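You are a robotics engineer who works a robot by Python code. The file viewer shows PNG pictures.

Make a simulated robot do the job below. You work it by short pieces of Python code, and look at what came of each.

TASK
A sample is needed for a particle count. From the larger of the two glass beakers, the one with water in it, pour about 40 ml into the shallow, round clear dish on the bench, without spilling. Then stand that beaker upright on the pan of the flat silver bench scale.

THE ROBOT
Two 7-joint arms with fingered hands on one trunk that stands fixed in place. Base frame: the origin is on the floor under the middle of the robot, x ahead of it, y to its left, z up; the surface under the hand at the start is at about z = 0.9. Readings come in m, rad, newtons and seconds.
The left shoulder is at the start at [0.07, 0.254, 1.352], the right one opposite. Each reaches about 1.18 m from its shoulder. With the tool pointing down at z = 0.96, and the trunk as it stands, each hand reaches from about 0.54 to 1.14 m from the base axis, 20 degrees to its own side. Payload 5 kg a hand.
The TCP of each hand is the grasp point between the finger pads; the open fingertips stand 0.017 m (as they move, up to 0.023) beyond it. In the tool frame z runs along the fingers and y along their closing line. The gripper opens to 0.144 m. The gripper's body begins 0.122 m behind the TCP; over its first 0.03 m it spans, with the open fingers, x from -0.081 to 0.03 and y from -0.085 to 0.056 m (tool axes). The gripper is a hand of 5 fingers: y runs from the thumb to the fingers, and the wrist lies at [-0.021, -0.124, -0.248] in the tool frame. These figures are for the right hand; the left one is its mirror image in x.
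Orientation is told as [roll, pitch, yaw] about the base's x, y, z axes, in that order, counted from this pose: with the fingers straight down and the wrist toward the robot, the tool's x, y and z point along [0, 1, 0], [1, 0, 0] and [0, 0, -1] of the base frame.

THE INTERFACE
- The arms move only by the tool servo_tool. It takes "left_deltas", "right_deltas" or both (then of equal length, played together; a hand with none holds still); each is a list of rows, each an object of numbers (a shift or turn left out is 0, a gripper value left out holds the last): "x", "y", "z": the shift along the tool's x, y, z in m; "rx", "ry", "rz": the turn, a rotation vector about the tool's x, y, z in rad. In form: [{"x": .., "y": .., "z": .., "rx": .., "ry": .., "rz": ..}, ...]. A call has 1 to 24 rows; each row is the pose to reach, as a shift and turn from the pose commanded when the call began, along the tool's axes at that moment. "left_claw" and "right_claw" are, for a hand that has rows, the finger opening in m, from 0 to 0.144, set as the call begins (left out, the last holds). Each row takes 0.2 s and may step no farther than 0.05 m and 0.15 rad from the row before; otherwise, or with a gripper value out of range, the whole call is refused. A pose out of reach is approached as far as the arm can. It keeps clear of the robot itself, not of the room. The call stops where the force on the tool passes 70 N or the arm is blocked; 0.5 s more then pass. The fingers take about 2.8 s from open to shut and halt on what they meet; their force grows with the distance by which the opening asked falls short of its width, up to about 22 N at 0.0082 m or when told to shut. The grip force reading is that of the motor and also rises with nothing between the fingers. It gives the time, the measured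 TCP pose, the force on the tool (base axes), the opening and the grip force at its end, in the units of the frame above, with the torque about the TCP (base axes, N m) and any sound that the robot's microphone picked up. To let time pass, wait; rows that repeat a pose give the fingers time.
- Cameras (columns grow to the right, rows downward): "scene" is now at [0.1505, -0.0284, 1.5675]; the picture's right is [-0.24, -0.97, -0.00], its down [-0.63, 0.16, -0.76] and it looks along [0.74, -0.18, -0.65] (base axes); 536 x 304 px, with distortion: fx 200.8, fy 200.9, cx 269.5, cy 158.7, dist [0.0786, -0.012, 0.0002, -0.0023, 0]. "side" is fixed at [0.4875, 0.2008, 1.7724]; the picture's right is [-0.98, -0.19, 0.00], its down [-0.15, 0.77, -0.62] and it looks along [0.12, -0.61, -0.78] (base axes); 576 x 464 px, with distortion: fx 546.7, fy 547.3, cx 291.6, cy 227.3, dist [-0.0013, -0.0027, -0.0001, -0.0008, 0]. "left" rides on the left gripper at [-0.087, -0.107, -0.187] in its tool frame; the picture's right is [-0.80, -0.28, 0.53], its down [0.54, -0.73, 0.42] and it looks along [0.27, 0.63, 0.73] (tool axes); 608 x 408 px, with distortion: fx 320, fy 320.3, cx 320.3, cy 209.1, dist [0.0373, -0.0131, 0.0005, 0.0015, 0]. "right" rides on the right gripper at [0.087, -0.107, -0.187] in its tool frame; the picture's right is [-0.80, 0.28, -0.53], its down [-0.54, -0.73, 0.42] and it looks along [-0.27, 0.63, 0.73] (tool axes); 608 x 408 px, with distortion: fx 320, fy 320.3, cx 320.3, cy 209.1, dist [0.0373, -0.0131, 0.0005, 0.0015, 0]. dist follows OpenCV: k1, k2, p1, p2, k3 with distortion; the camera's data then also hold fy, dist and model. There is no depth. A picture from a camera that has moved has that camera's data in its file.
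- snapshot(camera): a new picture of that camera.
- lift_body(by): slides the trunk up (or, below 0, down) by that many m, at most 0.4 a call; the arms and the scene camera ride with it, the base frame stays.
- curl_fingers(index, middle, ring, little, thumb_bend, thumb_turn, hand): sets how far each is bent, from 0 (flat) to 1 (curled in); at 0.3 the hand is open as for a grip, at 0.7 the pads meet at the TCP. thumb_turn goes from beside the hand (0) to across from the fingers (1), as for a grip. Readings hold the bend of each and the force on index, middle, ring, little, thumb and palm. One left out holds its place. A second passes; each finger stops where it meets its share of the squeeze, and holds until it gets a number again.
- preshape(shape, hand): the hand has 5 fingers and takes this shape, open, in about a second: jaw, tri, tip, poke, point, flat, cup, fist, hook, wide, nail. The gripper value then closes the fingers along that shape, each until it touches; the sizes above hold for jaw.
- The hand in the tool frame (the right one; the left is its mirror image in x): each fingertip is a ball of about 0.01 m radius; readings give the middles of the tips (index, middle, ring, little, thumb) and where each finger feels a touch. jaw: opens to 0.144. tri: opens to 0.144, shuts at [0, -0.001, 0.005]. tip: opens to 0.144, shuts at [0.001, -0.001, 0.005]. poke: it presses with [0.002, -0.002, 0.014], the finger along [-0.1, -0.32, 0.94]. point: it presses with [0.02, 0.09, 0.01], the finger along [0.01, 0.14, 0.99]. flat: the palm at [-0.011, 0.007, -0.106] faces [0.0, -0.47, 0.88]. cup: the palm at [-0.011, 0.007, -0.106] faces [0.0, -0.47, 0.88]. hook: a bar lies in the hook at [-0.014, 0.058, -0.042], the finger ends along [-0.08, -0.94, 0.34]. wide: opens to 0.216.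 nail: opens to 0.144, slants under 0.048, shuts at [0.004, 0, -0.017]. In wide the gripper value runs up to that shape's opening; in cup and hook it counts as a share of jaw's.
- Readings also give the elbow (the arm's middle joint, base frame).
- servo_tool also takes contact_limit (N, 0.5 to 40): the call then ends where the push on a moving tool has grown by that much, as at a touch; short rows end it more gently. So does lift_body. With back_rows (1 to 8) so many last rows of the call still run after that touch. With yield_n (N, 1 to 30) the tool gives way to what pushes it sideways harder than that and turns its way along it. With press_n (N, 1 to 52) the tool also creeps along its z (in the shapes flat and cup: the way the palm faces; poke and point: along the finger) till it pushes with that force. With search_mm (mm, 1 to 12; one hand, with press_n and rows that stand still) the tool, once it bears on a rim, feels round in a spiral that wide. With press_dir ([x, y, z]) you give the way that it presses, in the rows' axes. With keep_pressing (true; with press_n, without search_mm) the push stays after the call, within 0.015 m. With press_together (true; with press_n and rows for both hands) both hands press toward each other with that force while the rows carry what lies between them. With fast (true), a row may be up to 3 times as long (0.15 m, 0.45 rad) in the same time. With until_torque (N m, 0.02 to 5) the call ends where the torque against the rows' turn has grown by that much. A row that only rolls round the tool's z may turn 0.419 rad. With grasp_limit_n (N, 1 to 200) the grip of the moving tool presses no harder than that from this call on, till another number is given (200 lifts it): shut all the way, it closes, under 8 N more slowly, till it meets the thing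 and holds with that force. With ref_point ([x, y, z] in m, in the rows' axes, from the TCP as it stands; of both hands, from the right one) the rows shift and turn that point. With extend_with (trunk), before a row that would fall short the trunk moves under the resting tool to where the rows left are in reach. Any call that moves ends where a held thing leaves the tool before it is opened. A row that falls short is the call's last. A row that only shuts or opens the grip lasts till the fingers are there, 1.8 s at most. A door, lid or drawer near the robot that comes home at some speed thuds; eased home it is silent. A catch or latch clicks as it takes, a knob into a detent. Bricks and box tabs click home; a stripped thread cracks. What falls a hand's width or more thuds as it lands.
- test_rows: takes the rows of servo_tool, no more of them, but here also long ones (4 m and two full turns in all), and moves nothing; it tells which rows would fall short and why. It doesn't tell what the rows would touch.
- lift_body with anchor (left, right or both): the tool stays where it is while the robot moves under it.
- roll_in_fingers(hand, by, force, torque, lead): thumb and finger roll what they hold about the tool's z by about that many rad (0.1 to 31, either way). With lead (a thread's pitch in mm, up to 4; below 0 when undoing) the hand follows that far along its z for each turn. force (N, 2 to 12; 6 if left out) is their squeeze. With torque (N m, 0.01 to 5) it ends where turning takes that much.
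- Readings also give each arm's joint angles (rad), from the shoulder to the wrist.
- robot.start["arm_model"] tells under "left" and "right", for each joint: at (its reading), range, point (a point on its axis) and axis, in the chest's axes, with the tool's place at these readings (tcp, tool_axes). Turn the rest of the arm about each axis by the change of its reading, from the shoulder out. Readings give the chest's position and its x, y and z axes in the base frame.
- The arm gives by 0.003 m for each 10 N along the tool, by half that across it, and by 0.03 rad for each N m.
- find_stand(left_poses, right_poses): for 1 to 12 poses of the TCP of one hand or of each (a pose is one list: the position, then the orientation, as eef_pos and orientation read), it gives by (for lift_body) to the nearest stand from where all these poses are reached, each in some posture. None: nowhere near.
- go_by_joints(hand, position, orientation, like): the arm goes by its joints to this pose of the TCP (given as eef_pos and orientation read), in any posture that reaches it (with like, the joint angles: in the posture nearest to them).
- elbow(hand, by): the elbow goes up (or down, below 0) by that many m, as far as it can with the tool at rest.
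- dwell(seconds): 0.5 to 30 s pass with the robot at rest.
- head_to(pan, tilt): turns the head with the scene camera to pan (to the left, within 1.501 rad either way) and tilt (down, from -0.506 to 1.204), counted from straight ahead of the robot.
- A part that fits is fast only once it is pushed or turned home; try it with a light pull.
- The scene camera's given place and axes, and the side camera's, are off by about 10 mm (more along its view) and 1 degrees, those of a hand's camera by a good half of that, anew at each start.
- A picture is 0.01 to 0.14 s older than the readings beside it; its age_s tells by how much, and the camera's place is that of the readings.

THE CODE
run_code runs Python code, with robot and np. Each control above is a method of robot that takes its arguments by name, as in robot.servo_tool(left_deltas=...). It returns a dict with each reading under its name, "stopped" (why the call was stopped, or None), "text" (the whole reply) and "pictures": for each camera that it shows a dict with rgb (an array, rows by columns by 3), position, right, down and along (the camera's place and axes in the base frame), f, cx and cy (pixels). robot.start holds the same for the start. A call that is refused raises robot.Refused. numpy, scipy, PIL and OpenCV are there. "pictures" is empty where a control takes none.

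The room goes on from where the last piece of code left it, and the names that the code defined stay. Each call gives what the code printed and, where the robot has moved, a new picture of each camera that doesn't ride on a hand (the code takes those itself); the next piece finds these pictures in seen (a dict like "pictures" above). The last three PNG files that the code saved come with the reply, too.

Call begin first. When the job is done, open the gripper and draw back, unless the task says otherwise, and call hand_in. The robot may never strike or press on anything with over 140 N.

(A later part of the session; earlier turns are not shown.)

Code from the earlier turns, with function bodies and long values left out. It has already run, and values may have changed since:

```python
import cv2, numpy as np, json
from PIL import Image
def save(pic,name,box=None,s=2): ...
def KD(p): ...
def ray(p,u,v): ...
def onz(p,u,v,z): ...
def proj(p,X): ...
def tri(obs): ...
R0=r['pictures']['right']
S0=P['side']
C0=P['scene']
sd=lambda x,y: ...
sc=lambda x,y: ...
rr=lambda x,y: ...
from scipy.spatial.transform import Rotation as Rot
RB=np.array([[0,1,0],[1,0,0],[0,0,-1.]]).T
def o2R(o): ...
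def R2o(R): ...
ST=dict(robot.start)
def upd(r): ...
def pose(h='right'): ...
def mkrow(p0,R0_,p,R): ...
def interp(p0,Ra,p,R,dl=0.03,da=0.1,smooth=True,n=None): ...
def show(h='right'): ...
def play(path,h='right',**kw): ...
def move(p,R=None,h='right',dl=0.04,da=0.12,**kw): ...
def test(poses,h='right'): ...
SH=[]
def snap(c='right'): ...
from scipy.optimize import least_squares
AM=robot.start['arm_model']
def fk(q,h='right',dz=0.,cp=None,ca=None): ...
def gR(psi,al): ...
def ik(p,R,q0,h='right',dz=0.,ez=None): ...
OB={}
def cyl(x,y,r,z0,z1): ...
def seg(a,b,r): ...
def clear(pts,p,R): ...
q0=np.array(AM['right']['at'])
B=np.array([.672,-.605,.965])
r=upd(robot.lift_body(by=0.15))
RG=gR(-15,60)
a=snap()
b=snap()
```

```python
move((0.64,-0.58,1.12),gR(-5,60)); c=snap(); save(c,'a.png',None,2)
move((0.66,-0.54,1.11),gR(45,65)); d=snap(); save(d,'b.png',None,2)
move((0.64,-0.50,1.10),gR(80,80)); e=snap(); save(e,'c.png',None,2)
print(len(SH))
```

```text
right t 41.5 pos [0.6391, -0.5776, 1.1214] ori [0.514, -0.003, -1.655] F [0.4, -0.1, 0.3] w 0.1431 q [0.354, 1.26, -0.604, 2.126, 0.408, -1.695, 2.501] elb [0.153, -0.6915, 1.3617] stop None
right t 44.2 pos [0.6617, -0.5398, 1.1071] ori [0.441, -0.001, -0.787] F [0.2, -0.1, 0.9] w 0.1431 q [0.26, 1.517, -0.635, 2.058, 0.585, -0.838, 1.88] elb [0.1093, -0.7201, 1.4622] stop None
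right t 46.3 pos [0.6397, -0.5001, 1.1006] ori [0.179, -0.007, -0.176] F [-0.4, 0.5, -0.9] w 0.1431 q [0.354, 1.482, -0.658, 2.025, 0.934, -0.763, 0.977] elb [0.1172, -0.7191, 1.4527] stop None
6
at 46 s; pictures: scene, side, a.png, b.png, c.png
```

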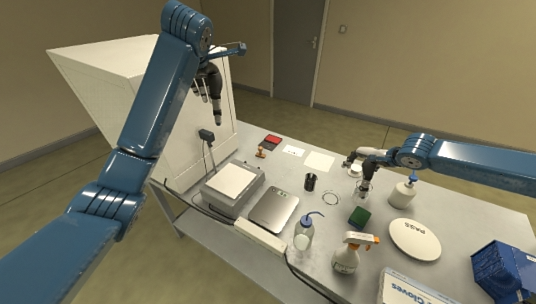

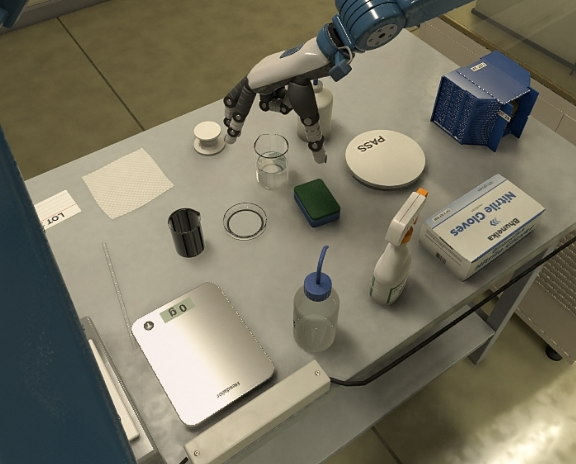

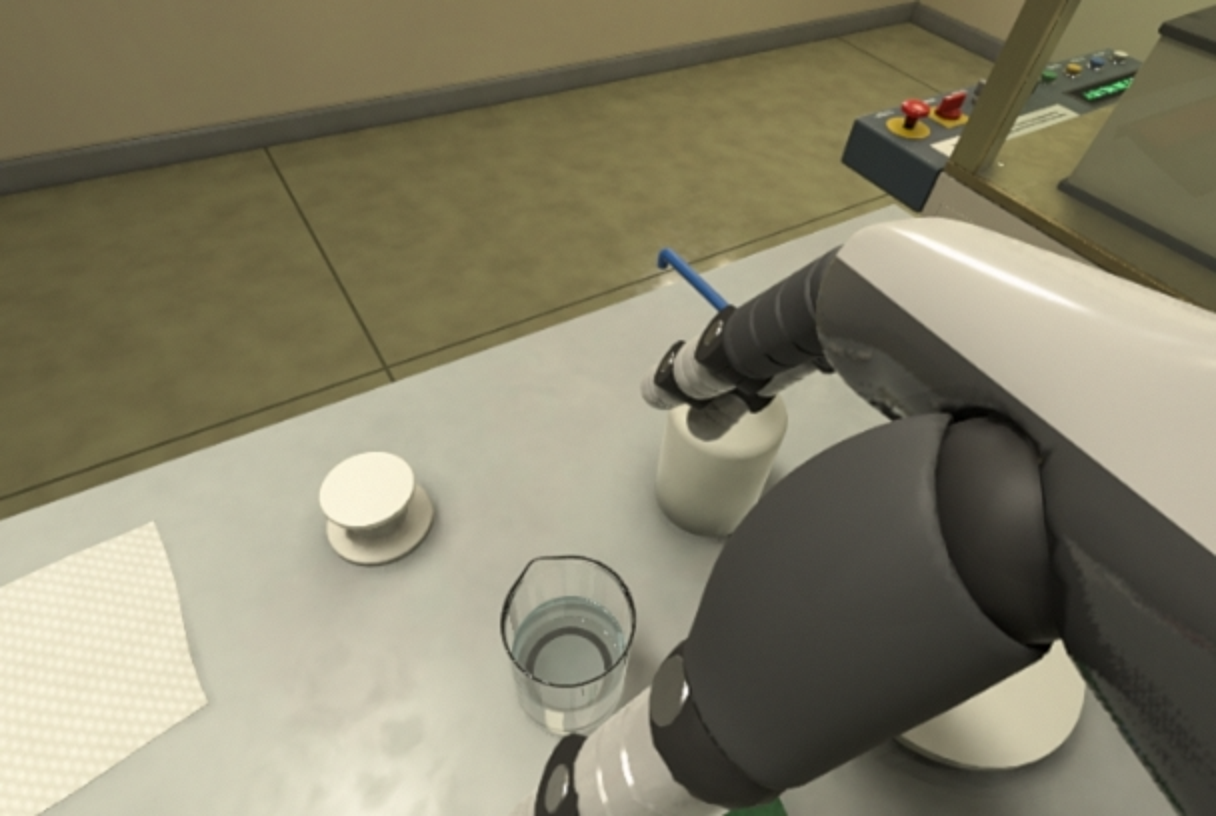

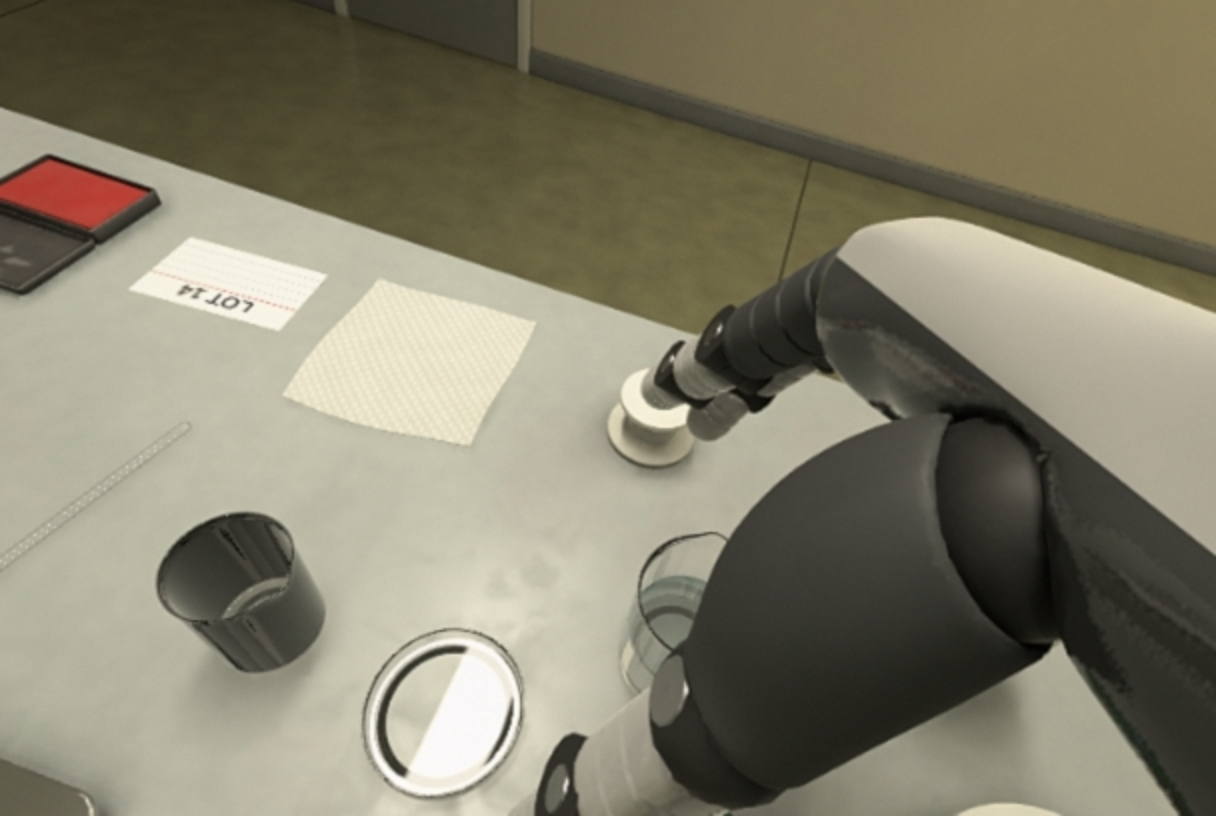

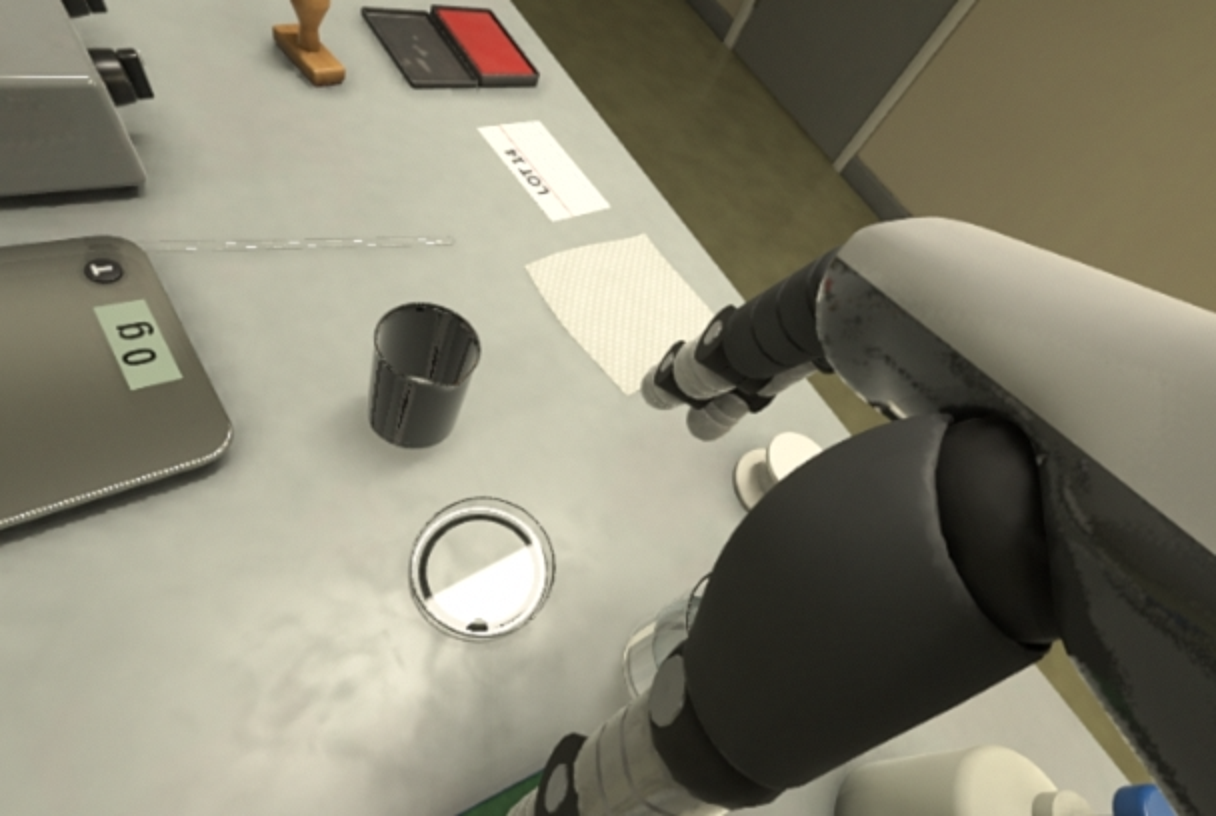

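```python
R0['cam']='right'; S0['cam']='side'; C0['cam']='scene'
va,vb,vc,vd,ve=SH[1:6]
CAL={'right':np.zeros(6),'side':np.zeros(6),'scene':np.zeros(6),'left':np.zeros(6)}
def cor(p,cam=None,cal=None):
    c=(cal or CAL)[cam or p['cam']]
    M=np.array([p['right'],p['down'],p['along']]).T
    U,_,Vt=np.linalg.svd(M); M=U@Vt
    M2=M@Rot.from_rotvec(c[:3]).as_matrix()
    q=dict(p); q['position']=np.array(p['position'])+M@c[3:]; q['right'],q['down'],q['along']=M2.T; return q
h=lambda p,x,y,s:(p,(x+.5)/s-.5,(y+.5)/s-.5)
sd=lambda x,y:(S0,130+(x+.5)/4-.5,100+(y+.5)/4-.5)
sc=lambda x,y:(C0,230+(x+.5)/5-.5,110+(y+.5)/5-.5)
PT={'p1':[h(R0,474,183,2),h(va,178,326,1.5),h(vc,207,703,2),h(vd,470,444,2),h(ve,628,394,2),sd(176,343),sc(515,208)],
'p2':[h(R0,592,193,2),h(va,237,242,1.5),h(vb,95,507,1.5),h(vc,154,521,2),h(vd,536,322,2),sd(50,192),sc(552,139)],
'p3':[h(R0,422,65,2),h(va,37,284,1.5),h(vd,284,395,2),h(ve,526,267,2),h(S0,226,437,2),sc(384,168)],
'p4':[h(R0,544,88,2),h(va,118,200,1.5),h(vd,378,279,2),h(ve,644,234,2)],
'knob':[h(R0,594,267,2),h(va,309,306,1.5),h(vb,239,462,1.5),h(vc,367,489,2),sd(310,122),sc(671,179)],
'c1':[h(R0,521,58,2),h(va,76,194,1.5),h(vd,327,275,2),h(ve,610,207,2)],
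'c2':[h(va,35,234,1.5),h(vd,280,330,2),h(ve,553,221,2)],
'ptip':[h(va,506,329,1.5),h(vb,408,292,1.5),h(vc,663,256,2),h(S0,584,103,2)],
'phead':[h(R0,686,438,2),h(va,493,397,1.5),h(vb,463,338,1.5),h(S0,632,139,2),sc(1011,202)],
'spout':[h(R0,516,293,2),h(va,318,395,1.5),h(vb,351,497,1.5),h(vc,531,560,2),sd(526,138)],
'dish':[h(R0,290,225,2),h(va,141,493,1.5),h(vd,443,713,2),h(ve,482,568,2),sd(460,483)],
'T':[h(ve,103,270,2),h(S0,297,651,2),sc(221,293)],
'disp':[h(ve,138,344,2),h(S0,354,621,2),sc(272,315)],
'sponge':[h(R0,258,386,2),sd(748,396),sc(703,416)],
'floor':[h(vb,230,324,1.5),h(va,438,252,1.5)],
}
del PT['floor']
names=list(PT); X0=np.array([tri(PT[n])[0] for n in names])
def res(x):
    cal={'right':x[:6],'side':x[6:12],'scene':x[12:18]}; X=x[18:].reshape(-1,3); e=[]
    for n,Xi in zip(names,X):
        for p,u,v in PT[n]: e+=list((proj(cor(p,cal=cal),Xi)[0]-[u,v])/0.6)
    e+=list(x[:3]/.01)+list(x[3:6]/.006)+list(x[6:9]/.017)+list(x[9:12]/.012)+list(x[12:15]/.017)+list(x[15:18]/.012)
    return np.array(e)
s=least_squares(res,np.r_[np.zeros(18),X0.ravel()],loss='soft_l1')
CAL['right'],CAL['side'],CAL['scene']=s.x[:6],s.x[6:12],s.x[12:18]
print({k:v.round(4) for k,v in CAL.items()},np.sqrt(np.mean(res(s.x)**2)))
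for n,Xi in zip(names,s.x[18:].reshape(-1,3)): print(n,Xi.round(4))
from scipy.ndimage import map_coordinates
def circ(c,r,ang,Rm=np.eye(3)): return np.array(c)+ (np.c_[r*np.cos(ang),r*np.sin(ang),0*ang])@Rm.T
def ridge(p,c,r,ang,w=4,Rm=np.eye(3)):
    g=p['rgb'].astype(float).mean(2); pc=cor(p)
    uv=proj(pc,circ(c,r,ang,Rm)); uv2=proj(pc,circ(c,r,ang+.01,Rm)); t=uv2-uv; t/=np.linalg.norm(t,axis=1)[:,None]; n=np.c_[t[:,1],-t[:,0]]
    ss=np.arange(-w,w+.01,.1); out=[]
    for a,b,an in zip(uv,n,ang):
        pts=a+ss[:,None]*b; v=map_coordinates(g,[pts[:,1],pts[:,0]],order=3,prefilter=False); out.append(pts[np.argmin(v)])
    return np.array(out)
def fitc(views,c,r,ang,ws=(4,2.5,2)):
    x=np.r_[c,r]
    for w in ws:
        E=[(cor(p),ridge(p,x[:3],x[3],ang,w)) for p in views]
        RY=[np.array([ray(pc,*u)[1] for u in e]) for pc,e in E]
        def f(x):
            o=[]
            for (pc,e),d in zip(E,RY):
                Q=pc['position']+d*((x[2]-pc['position'][2])/d[:,2])[:,None]
                o+=list((np.linalg.norm(Q[:,:2]-x[:2],axis=1)-x[3])/.0005)
            return o
        x=least_squares(f,x,loss='cauchy').x
    return x,np.median(np.abs(f(x)))*.0005
bk=fitc([R0,va,vb,vc],[.672,-.603,.995],.0355,np.radians(np.arange(-10,270,6)));print('beaker',bk)
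dX=s.x[18:].reshape(-1,3)[names.index('dish')]
dh=fitc([R0,va,vd,ve],dX,.045,np.radians(np.arange(0,360,6)),ws=(2,1.5,1.5));print('dish',dh)
def ov(p,curves,box,s,name,pts=()):
    im=np.array(Image.fromarray(p['rgb']).crop(box).resize(((box[2]-box[0])*s,(box[3]-box[1])*s),Image.BICUBIC)); pc=cor(p)
    for cv_,col in curves:
        for u in proj(pc,cv_):
            q=(u-box[:2]+.5)*s-.5; cv2.circle(im,(int(round(q[0])),int(round(q[1]))),1,col,-1)
    if name: Image.fromarray(im).save(name)
    return im
A=np.radians(np.arange(0,360,6)); x=bk[0]
cs=[(circ(x[:3],x[3],A),(255,0,0)),(circ([x[0],x[1],.95],.033,A),(0,0,255)),(circ([x[0],x[1],.90],.034,A),(0,160,0))]
ov(vc,cs,(230,265,340,380),8,'a.png'); ov(R0,cs,(175,110,280,210),8,'b.png')
y=dh[0]; ov(vd,[(circ(y[:3],y[3],A),(255,0,0))],(170,300,280,408),8,'c.png')
```

```text
{'right': array([-0.0019,  0.0052, -0.0117,  0.0018, -0.0039,  0.0072]), 'side': array([-0.0019,  0.0062,  0.0003,  0.0036, -0.0014,  0.0101]), 'scene': array([-0.0067, -0.0027, -0.0099, -0.0027, -0.0003,  0.0076]), 'left': array([0., 0., 0., 0., 0., 0.])} 0.603770063386939
p1 [ 0.8735 -0.5437  0.9042]
p2 [ 0.979  -0.6407  0.9045]
p3 [ 0.9664 -0.4337  0.9042]
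p4 [ 1.0753 -0.5295  0.9039]
knob [ 0.8321 -0.6785  0.948 ]
c1 [ 1.0918 -0.4903  0.9043]
c2 [ 1.0377 -0.4426  0.9028]
ptip [ 0.6707 -0.8249  1.0715]
phead [ 0.6071 -0.7621  1.0791]
spout [ 0.6996 -0.6327  0.998 ]
dish [ 0.6982 -0.4701  0.9137]
T [ 0.8065 -0.2076  0.9208]
disp [ 0.7681 -0.2462  0.918 ]
sponge [ 0.5644 -0.5366  0.9337]
beaker (array([ 0.67122051, -0.60536964,  0.99957478,  0.03384244]), np.float64(0.0004004654158996507))
dish (array([ 0.69932874, -0.47183284,  0.91803748,  0.0428952 ]), np.float64(0.0005239725574395643))
at 46 s; pictures: a.png, b.png, c.png
```

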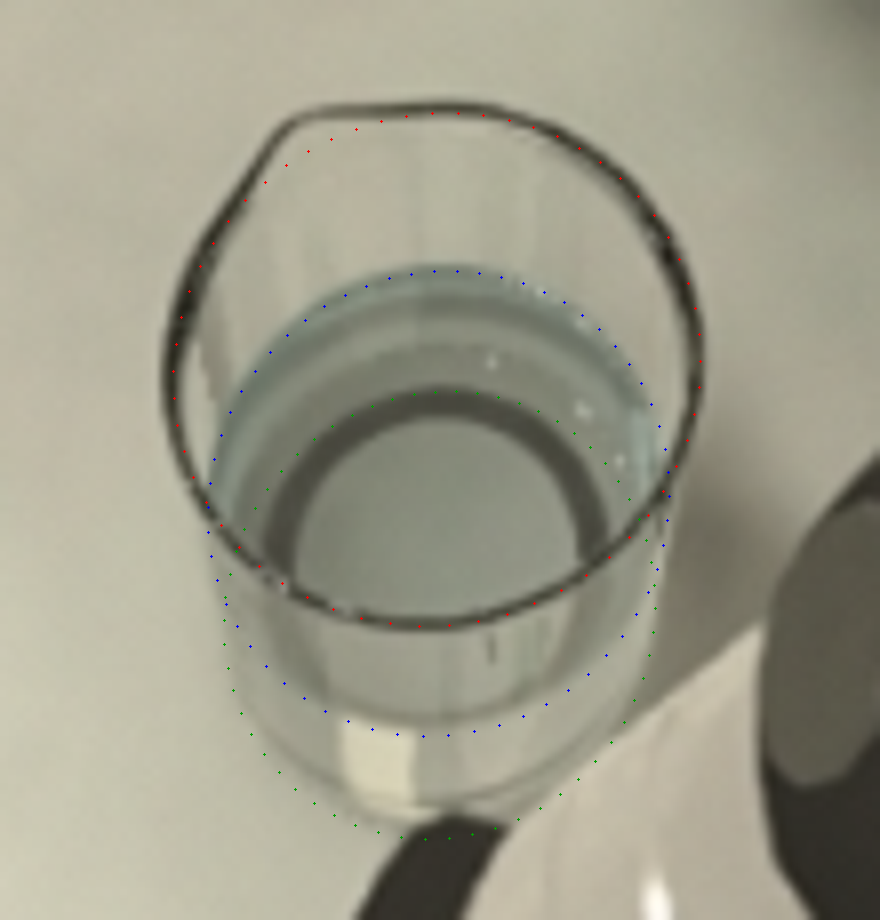

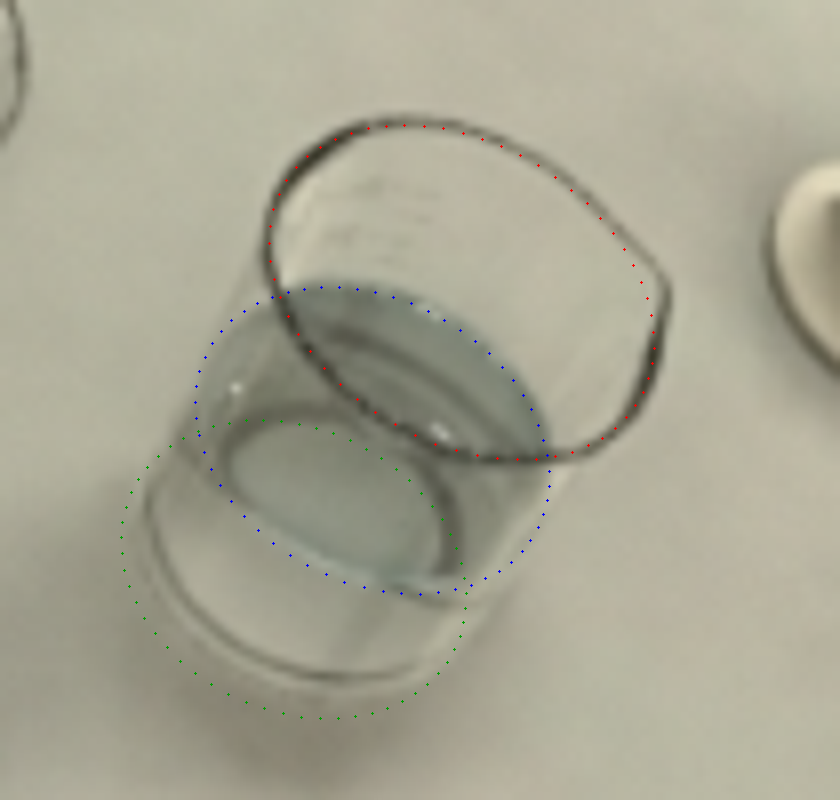

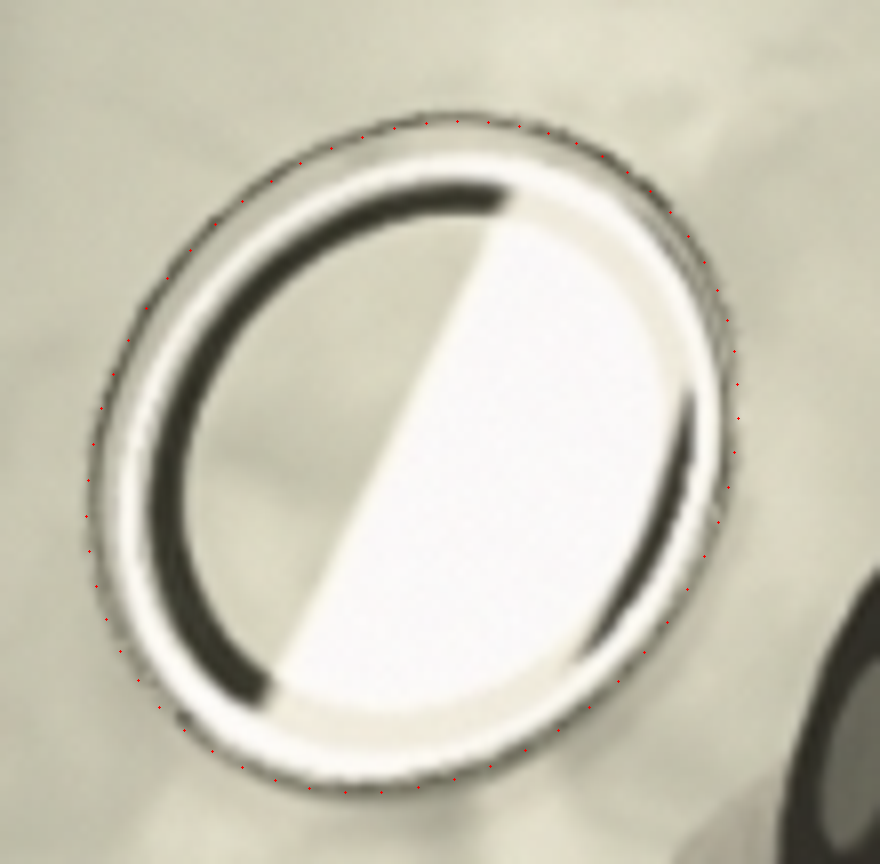

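```python
BX=np.array([.6712,-.6054,.9996]); DX=np.array([.6993,-.4718,.917]); ZT=0.9035
for p,u in[(vc,(230+297.5/8-.5,265+119.5/8-.5)),(R0,(175+667.5/8-.5,110+285.5/8-.5))]:
    for z in(.9996,.998):
        q=onz(cor(p),*u,z)-BX; print(z,np.degrees(np.arctan2(q[1],q[0])),np.hypot(*q[:2]))
print('sponge',[onz(cor(S0),*sd(*u)[1:],.934).round(3) for u in[(655,352),(765,313),(845,440),(733,482)]])
print('wash',tri([(cor(S0),)+sd(752,725)[1:],(cor(C0),)+sc(408,412)[1:]]),tri([(cor(S0),)+sd(790,588)[1:],(cor(C0),)+sc(507,395)[1:]]),tri([(cor(S0),)+sd(762,640)[1:],(cor(C0),)+sc(440,366)[1:]]))
print('spray',tri([(cor(S0),423,192),(cor(C0),)+sc(830,502)[1:]]),tri([(cor(S0),392,226),(cor(C0),)+sc(650,470)[1:]]))
print('scale',[onz(cor(S0),u/2,v/2,.919).round(3) for u,v in[(255,650),(425,558),(556,748),(378,858)]])
RG=gR(-15,60)
GC=np.array([BX[0],BX[1],.956]); GP=GC-0.012*RG[:,2]
move(GP-0.13*RG[:,2]+[0,0,.03],RG,right_claw=0.11)
move(GP-0.075*RG[:,2],RG,dl=.02)
print(ST['right_fingertips'])
p=snap(); cs=[(circ(BX,.034,A),(255,0,0))]; ov(p,cs,(200,130,480,408),3,'a.png')
q=np.array(ST['right_joint angles']); a,T,pts=fk(q,dz=.15); print(clear(pts,a,T))
q2,e,pts=ik(GP,RG,q,dz=.15); print(q2,pts[3],clear(pts,GP,RG))
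```

```text
0.9996 -43.63162365816627 0.038750746408546484
0.998 -44.103820264989636 0.03951161309732943
0.9996 -43.32342209493649 0.03887838395046787
0.998 -41.85007886069999 0.04000689943103158
sponge [array([ 0.616, -0.557,  0.934]), array([ 0.565, -0.595,  0.934]), array([ 0.513, -0.517,  0.934]), array([ 0.563, -0.48 ,  0.934])]
wash (array([ 0.5247, -0.2547,  1.0679]), [0.0012, 0.0012]) (array([ 0.5197, -0.3182,  1.0724]), [0.0006, 0.0006]) (array([ 0.5249, -0.269 ,  1.1056]), [0.0, 0.0])
spray (array([ 0.3831, -0.4155,  1.1214]), [0.0012, 0.0012]) (array([ 0.4257, -0.3455,  1.1117]), [0.0011, 0.0011])
scale [array([ 0.842, -0.202,  0.919]), array([ 0.724, -0.32 ,  0.919]), array([ 0.569, -0.163,  0.919]), array([ 0.686, -0.051,  0.919])]
right t 51.2 pos [0.6033, -0.5866, 1.1094] ori [0.515, -0.004, -1.833] F [0.1, 0.2, -0.2] w 0.1103 q [0.304, 1.236, -0.585, 2.147, 0.401, -1.84, 2.649] elb [0.1476, -0.6884, 1.3477] stop None
right t 52.9 pos [0.628, -0.5945, 1.0346] ori [0.525, -0.002, -1.835] F [-0.2, 0.1, 0.0] w 0.1103 q [0.298, 1.141, -0.66, 1.997, 0.288, -1.731, 2.651] elb [0.1613, -0.6726, 1.3016] stop None
[[0.0112, 0.0656, 0.0048], [-0.013, 0.0649, 0.0064], [-0.0354, -0.0098, -0.0782], [-0.0513, -0.0118, -0.0874], [-0.0003, -0.0673, 0.0037]]
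{'wash': 0.116, 'spray': 0.086, 'pump': 0.084, 'dark': 0.248}
[ 0.34319287  1.0206824  -0.71822756  1.7763706   0.21057334 -1.60979719
  2.61008147] [ 0.1831823  -0.64061712  1.26250393] {'wash': 0.072, 'spray': 0.052, 'pump': 0.044, 'dark': 0.193}
at 53 s; pictures: scene, side, a.png
```

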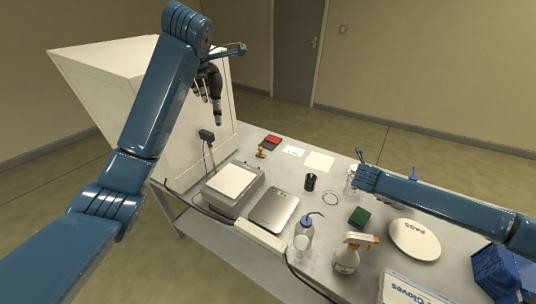

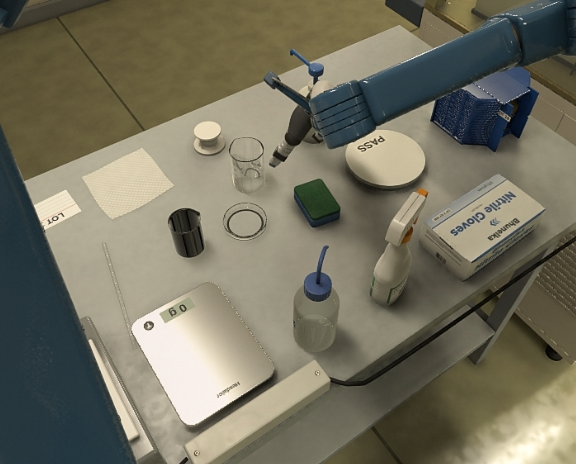

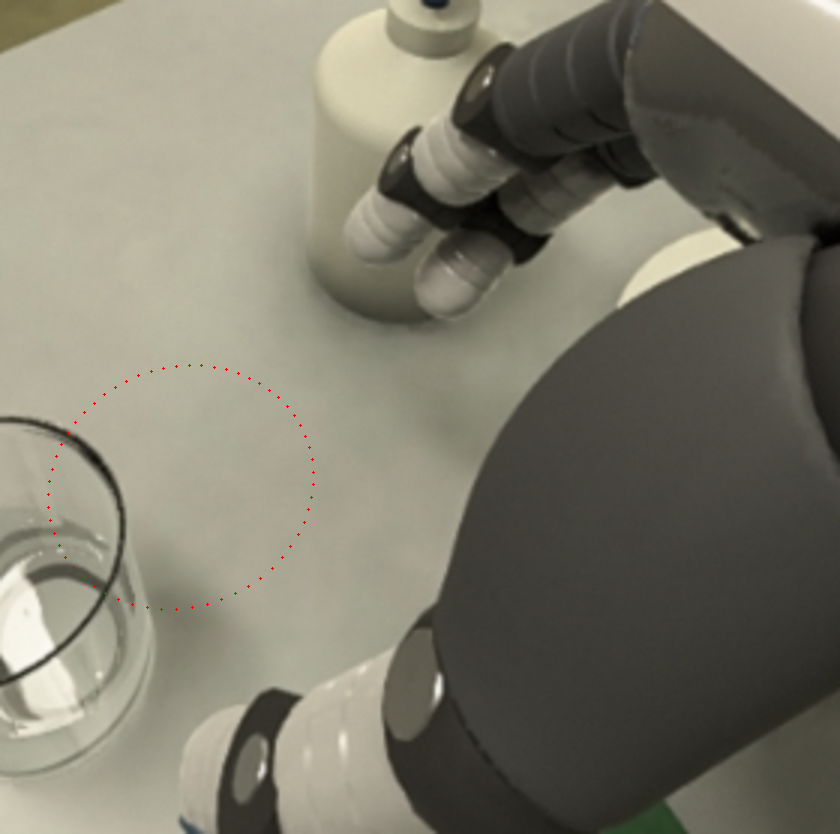

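```python
print(ST['text'])
r=upd(robot.dwell(seconds=2))
p=snap(); save(p,'a.png',None,2)
s1=snap('side'); 
im=np.hstack([S0['rgb'][110:260,180:330],s1['rgb'][110:260,180:330]]); save(im,'b.png',None,5)
```

```text
clock: 52.9
left_eef_pos: [0.8338, -0.0023, 1.3761]
left_orientation: [0.002, 0.002, 0.001]
left_contact_force: [-0.1, -0.1, 0.0]
left_wrist_torque: [0.0, -0.02, 0.0]
left_grip_width: 0.1435
left_finger_force: 0.0
left_shape: jaw
left_bend: [0.3, 0.3, 0.3, 0.3, 0.3, 0.97]
left_finger forces: [0.0, 0.0, 0.0, 0.1, 0.1, 0.0]
left_fingertips: [[-0.0085, 0.0808, 0.0053], [0.0153, 0.0821, 0.0063], [0.0387, 0.0819, 0.0002], [0.0611, 0.0794, -0.0255], [0.0001, -0.083, 0.0034]]
left_joint angles: [1.114, 0.045, -0.574, 1.58, 0.302, -1.941, 0.621]
left_elbow: [0.5042, 0.2572, 1.3233]
right_eef_pos: [0.628, -0.5945, 1.0346]
right_orientation: [0.525, -0.002, -1.835]
right_contact_force: [-0.2, 0.1, 0.0]
right_wrist_torque: [-0.01, 0.04, -0.01]
right_grip_width: 0.1103
right_finger_force: 0.0
right_shape: tri
right_bend: [0.39, 0.4, 0.95, 0.96, 0.39, 0.99]
right_finger forces: [0.1, 0.0, 0.1, 0.1, 0.1, 0.1]
right_fingertips: [[0.0112, 0.0656, 0.0048], [-0.013, 0.0649, 0.0064], [-0.0354, -0.0098, -0.0782], [-0.0513, -0.0118, -0.0874], [-0.0003, -0.0673, 0.0037]]
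right_joint angles: [0.298, 1.141, -0.66, 1.997, 0.288, -1.731, 2.651]
right_elbow: [0.1613, -0.6726, 1.3016]
right joints allow a turn about the tool's z of: [0.873, -2.269]
trunk travel left (down, up): [-0.6, 0.34]
chest position: [0.0079, -0.0039, 1.501]
chest axes: [[1.0, 0.0, -0.0055], [0.0, 1.0, 0.0025], [0.0055, -0.0025, 1.0]]
head pan, tilt: [-0.246, 0.703]
at 58 s; pictures: scene, side, a.png, b.png
```

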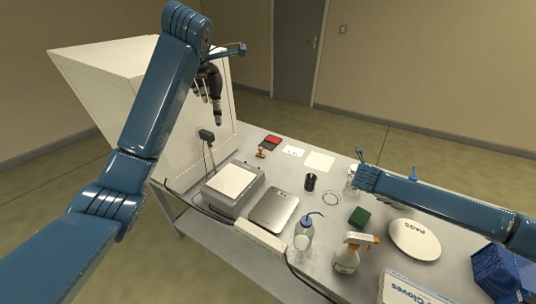

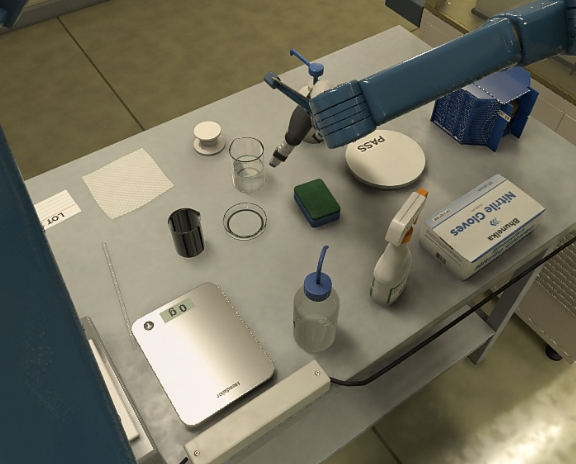

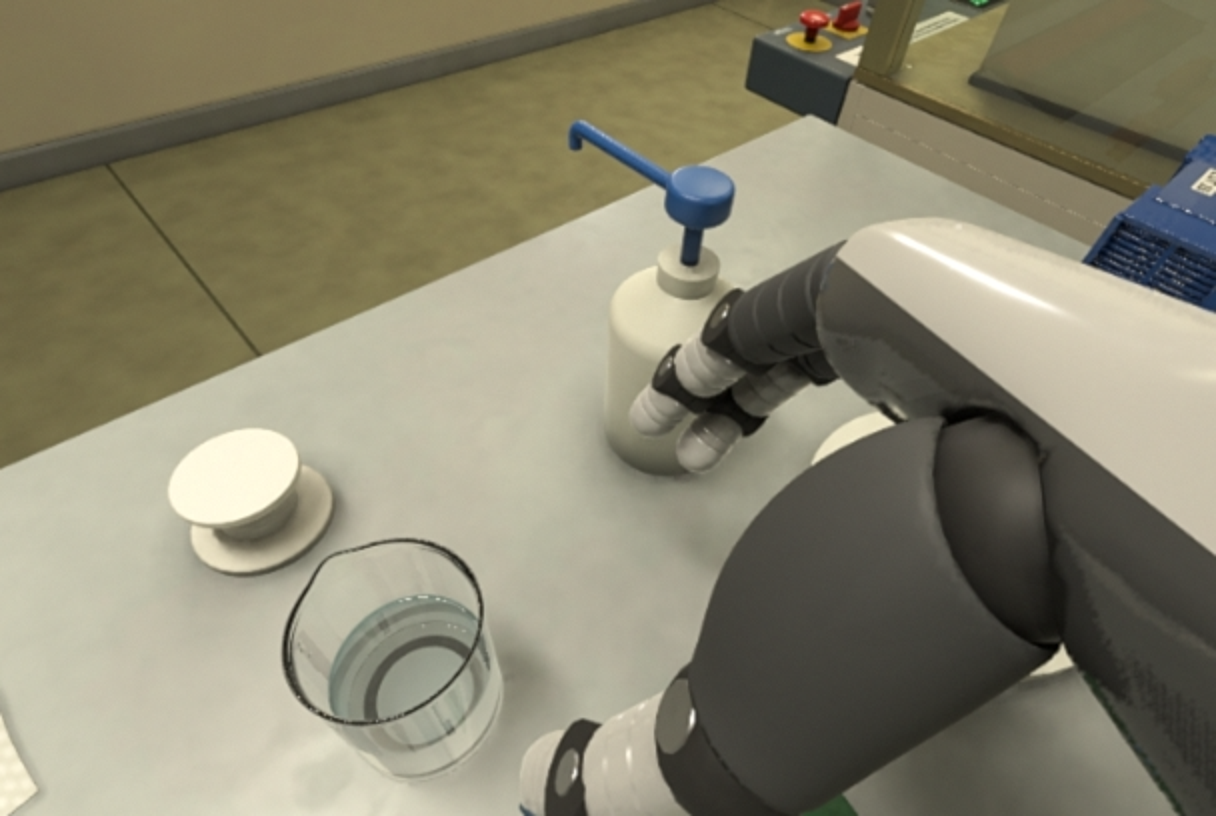

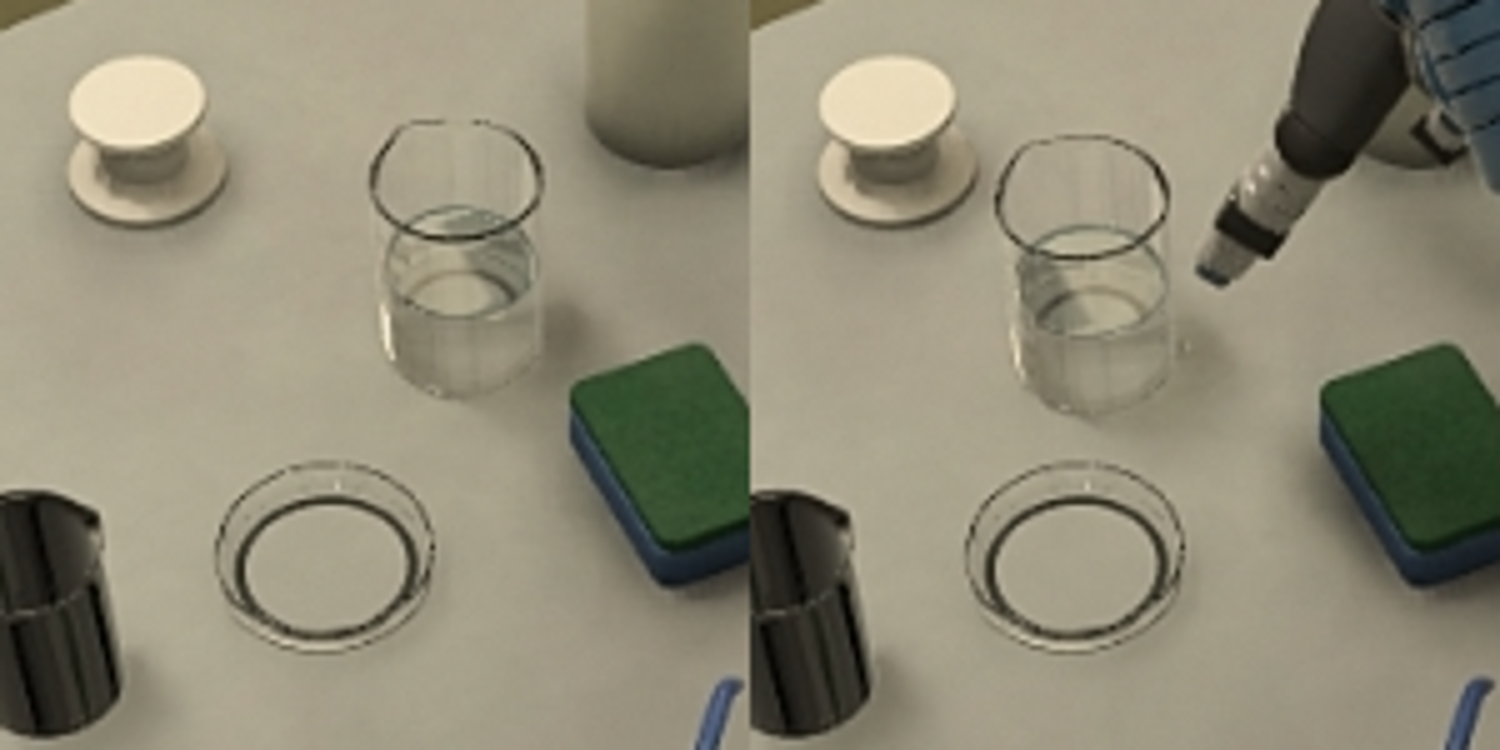

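```python
def fitxy(p,c,r,ang,ws=(6,3,2)):
    x=np.array([c[0],c[1],r]); pc=cor(p)
    for w in ws:
        e=ridge(p,[x[0],x[1],c[2]],x[2],ang,w); Q=np.array([onz(pc,*u,c[2]) for u in e])
        x=least_squares(lambda x:(np.linalg.norm(Q[:,:2]-x[:2],axis=1)-x[2])/.0005,x,loss='cauchy').x
    return x
c0=onz(cor(p),385/2,630/2,BX[2]); print(c0)
x=fitxy(p,c0,.034,np.radians(np.arange(0,270,5))); print(x)
print(fitxy(s1,[x[0],x[1],BX[2]],.034,np.radians(np.arange(0,270,5)),ws=(2,2)))
BX=np.array([x[0],x[1],BX[2]])
q=onz(cor(p),327/2-.25,556/2-.25,BX[2])-BX; print(np.degrees(np.arctan2(q[1],q[0])),np.hypot(*q[:2]))
ov(p,[(circ(BX,.034,A),(255,0,0)),(circ([BX[0],BX[1],.952],.0325,A),(0,0,255))],(130,255,270,400),6,'a.png')
RG=gR(-15,60)
GC=np.array([BX[0],BX[1],.956]); GP=GC-0.012*RG[:,2]
q2,e,pts=ik(GP,RG,np.array(ST['right_joint angles']),dz=.15); print(q2,pts[3],clear(pts,GP,RG))
move(GP-0.075*RG[:,2],RG,dl=.02)
p=snap(); ov(p,[(circ(BX,.034,A),(255,0,0))],(200,160,440,408),4,'b.png')
print(fitxy(p,BX,.034,np.radians(np.arange(0,270,5))))
```

```text
[ 0.71710573 -0.58182341  0.9996    ]
[ 0.71766406 -0.58447023  0.03381208]
[ 0.71837004 -0.58324342  0.03425144]
-40.23718945557993 0.03929096321032359
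[ 0.44438529  0.92460454 -0.75161143  1.67776304  0.18329538 -1.6284314
  2.55786051] [ 0.22186575 -0.61295788  1.24185947] {'wash': 0.075, 'spray': 0.053, 'pump': 0.073, 'dark': 0.148}
right t 59.9 pos [0.675, -0.5733, 1.0273] ori [0.525, 0.004, -1.828] F [-0.3, 0.0, 0.4] w 0.1103 q [0.401, 1.033, -0.7, 1.899, 0.251, -1.749, 2.585] elb [0.197, -0.643, 1.2742] stop None
[ 0.71681889 -0.58479066  0.03368084]
at 60 s; pictures: scene, side, a.png, b.png
```

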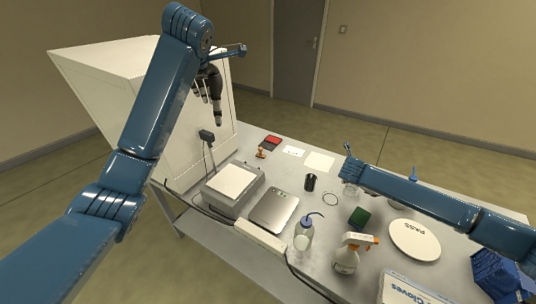

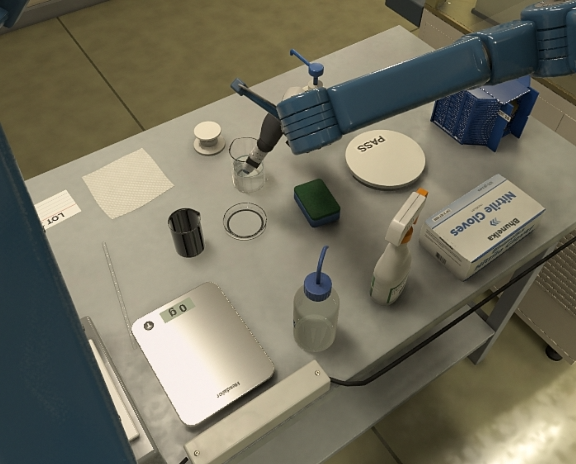

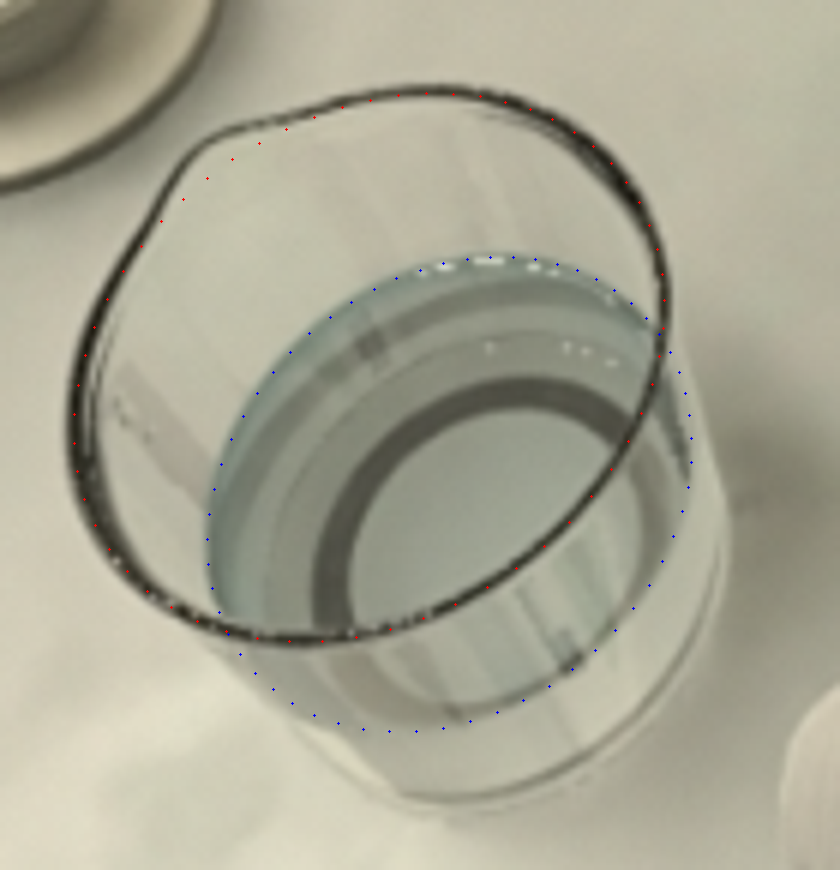

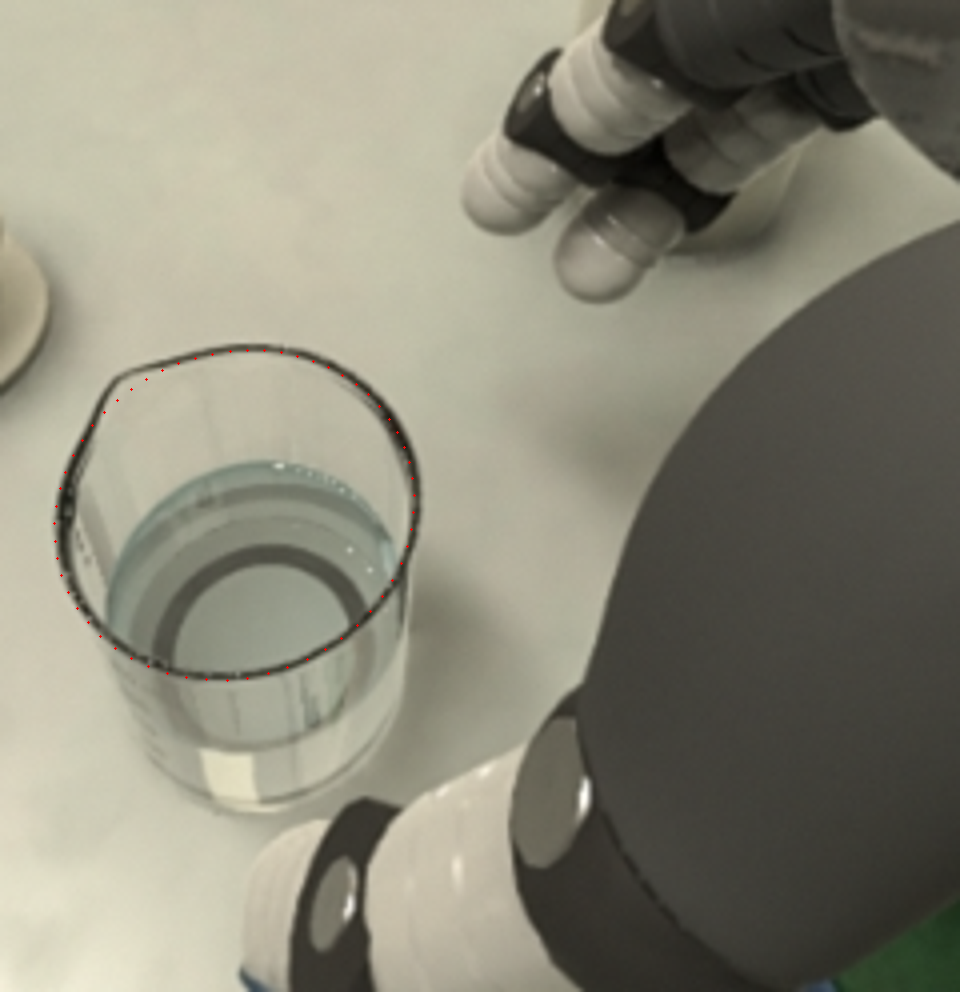

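```python
r=upd(robot.dwell(seconds=20)); print('empty mean',r['right_mean force'])
p=snap(); x=fitxy(p,BX,.034,np.radians(np.arange(0,270,5))); print(x)
assert np.linalg.norm(x[:2]-BX[:2])<.003
BX[:2]=(BX[:2]+x[:2])/2
GC=np.array([BX[0],BX[1],.957]); GP=GC-0.006*RG[:,2]
move(GP,RG,dl=.015,contact_limit=4)
print(GP,ST['right_finger forces'],ST['right_fingertips'])
p=snap(); ov(p,[(circ(BX,.034,A),(255,0,0)),(circ([BX[0],BX[1],.952],.0325,A),(0,0,255))],(200,160,440,408),4,'b.png')
```

```text
empty mean [0.09, -0.01, -0.04]
[ 0.71694152 -0.58480717  0.03370235]
right t 83.7 pos [0.7166, -0.586, 0.9623] ori [0.521, -0.004, -1.836] F [0.7, 0.0, -0.5] w 0.1103 q [0.44, 0.929, -0.749, 1.688, 0.178, -1.635, 2.56] elb [0.2195, -0.6136, 1.2434] stop None
[ 0.71440501 -0.58386225  0.96219615] [0.0, 0.0, 0.1, 0.1, 0.0, 0.0] [[0.0112, 0.0656, 0.0048], [-0.013, 0.0649, 0.0064], [-0.0354, -0.0098, -0.0782], [-0.0513, -0.0118, -0.0874], [-0.0003, -0.0673, 0.0037]]
at 84 s; pictures: scene, side, b.png
```

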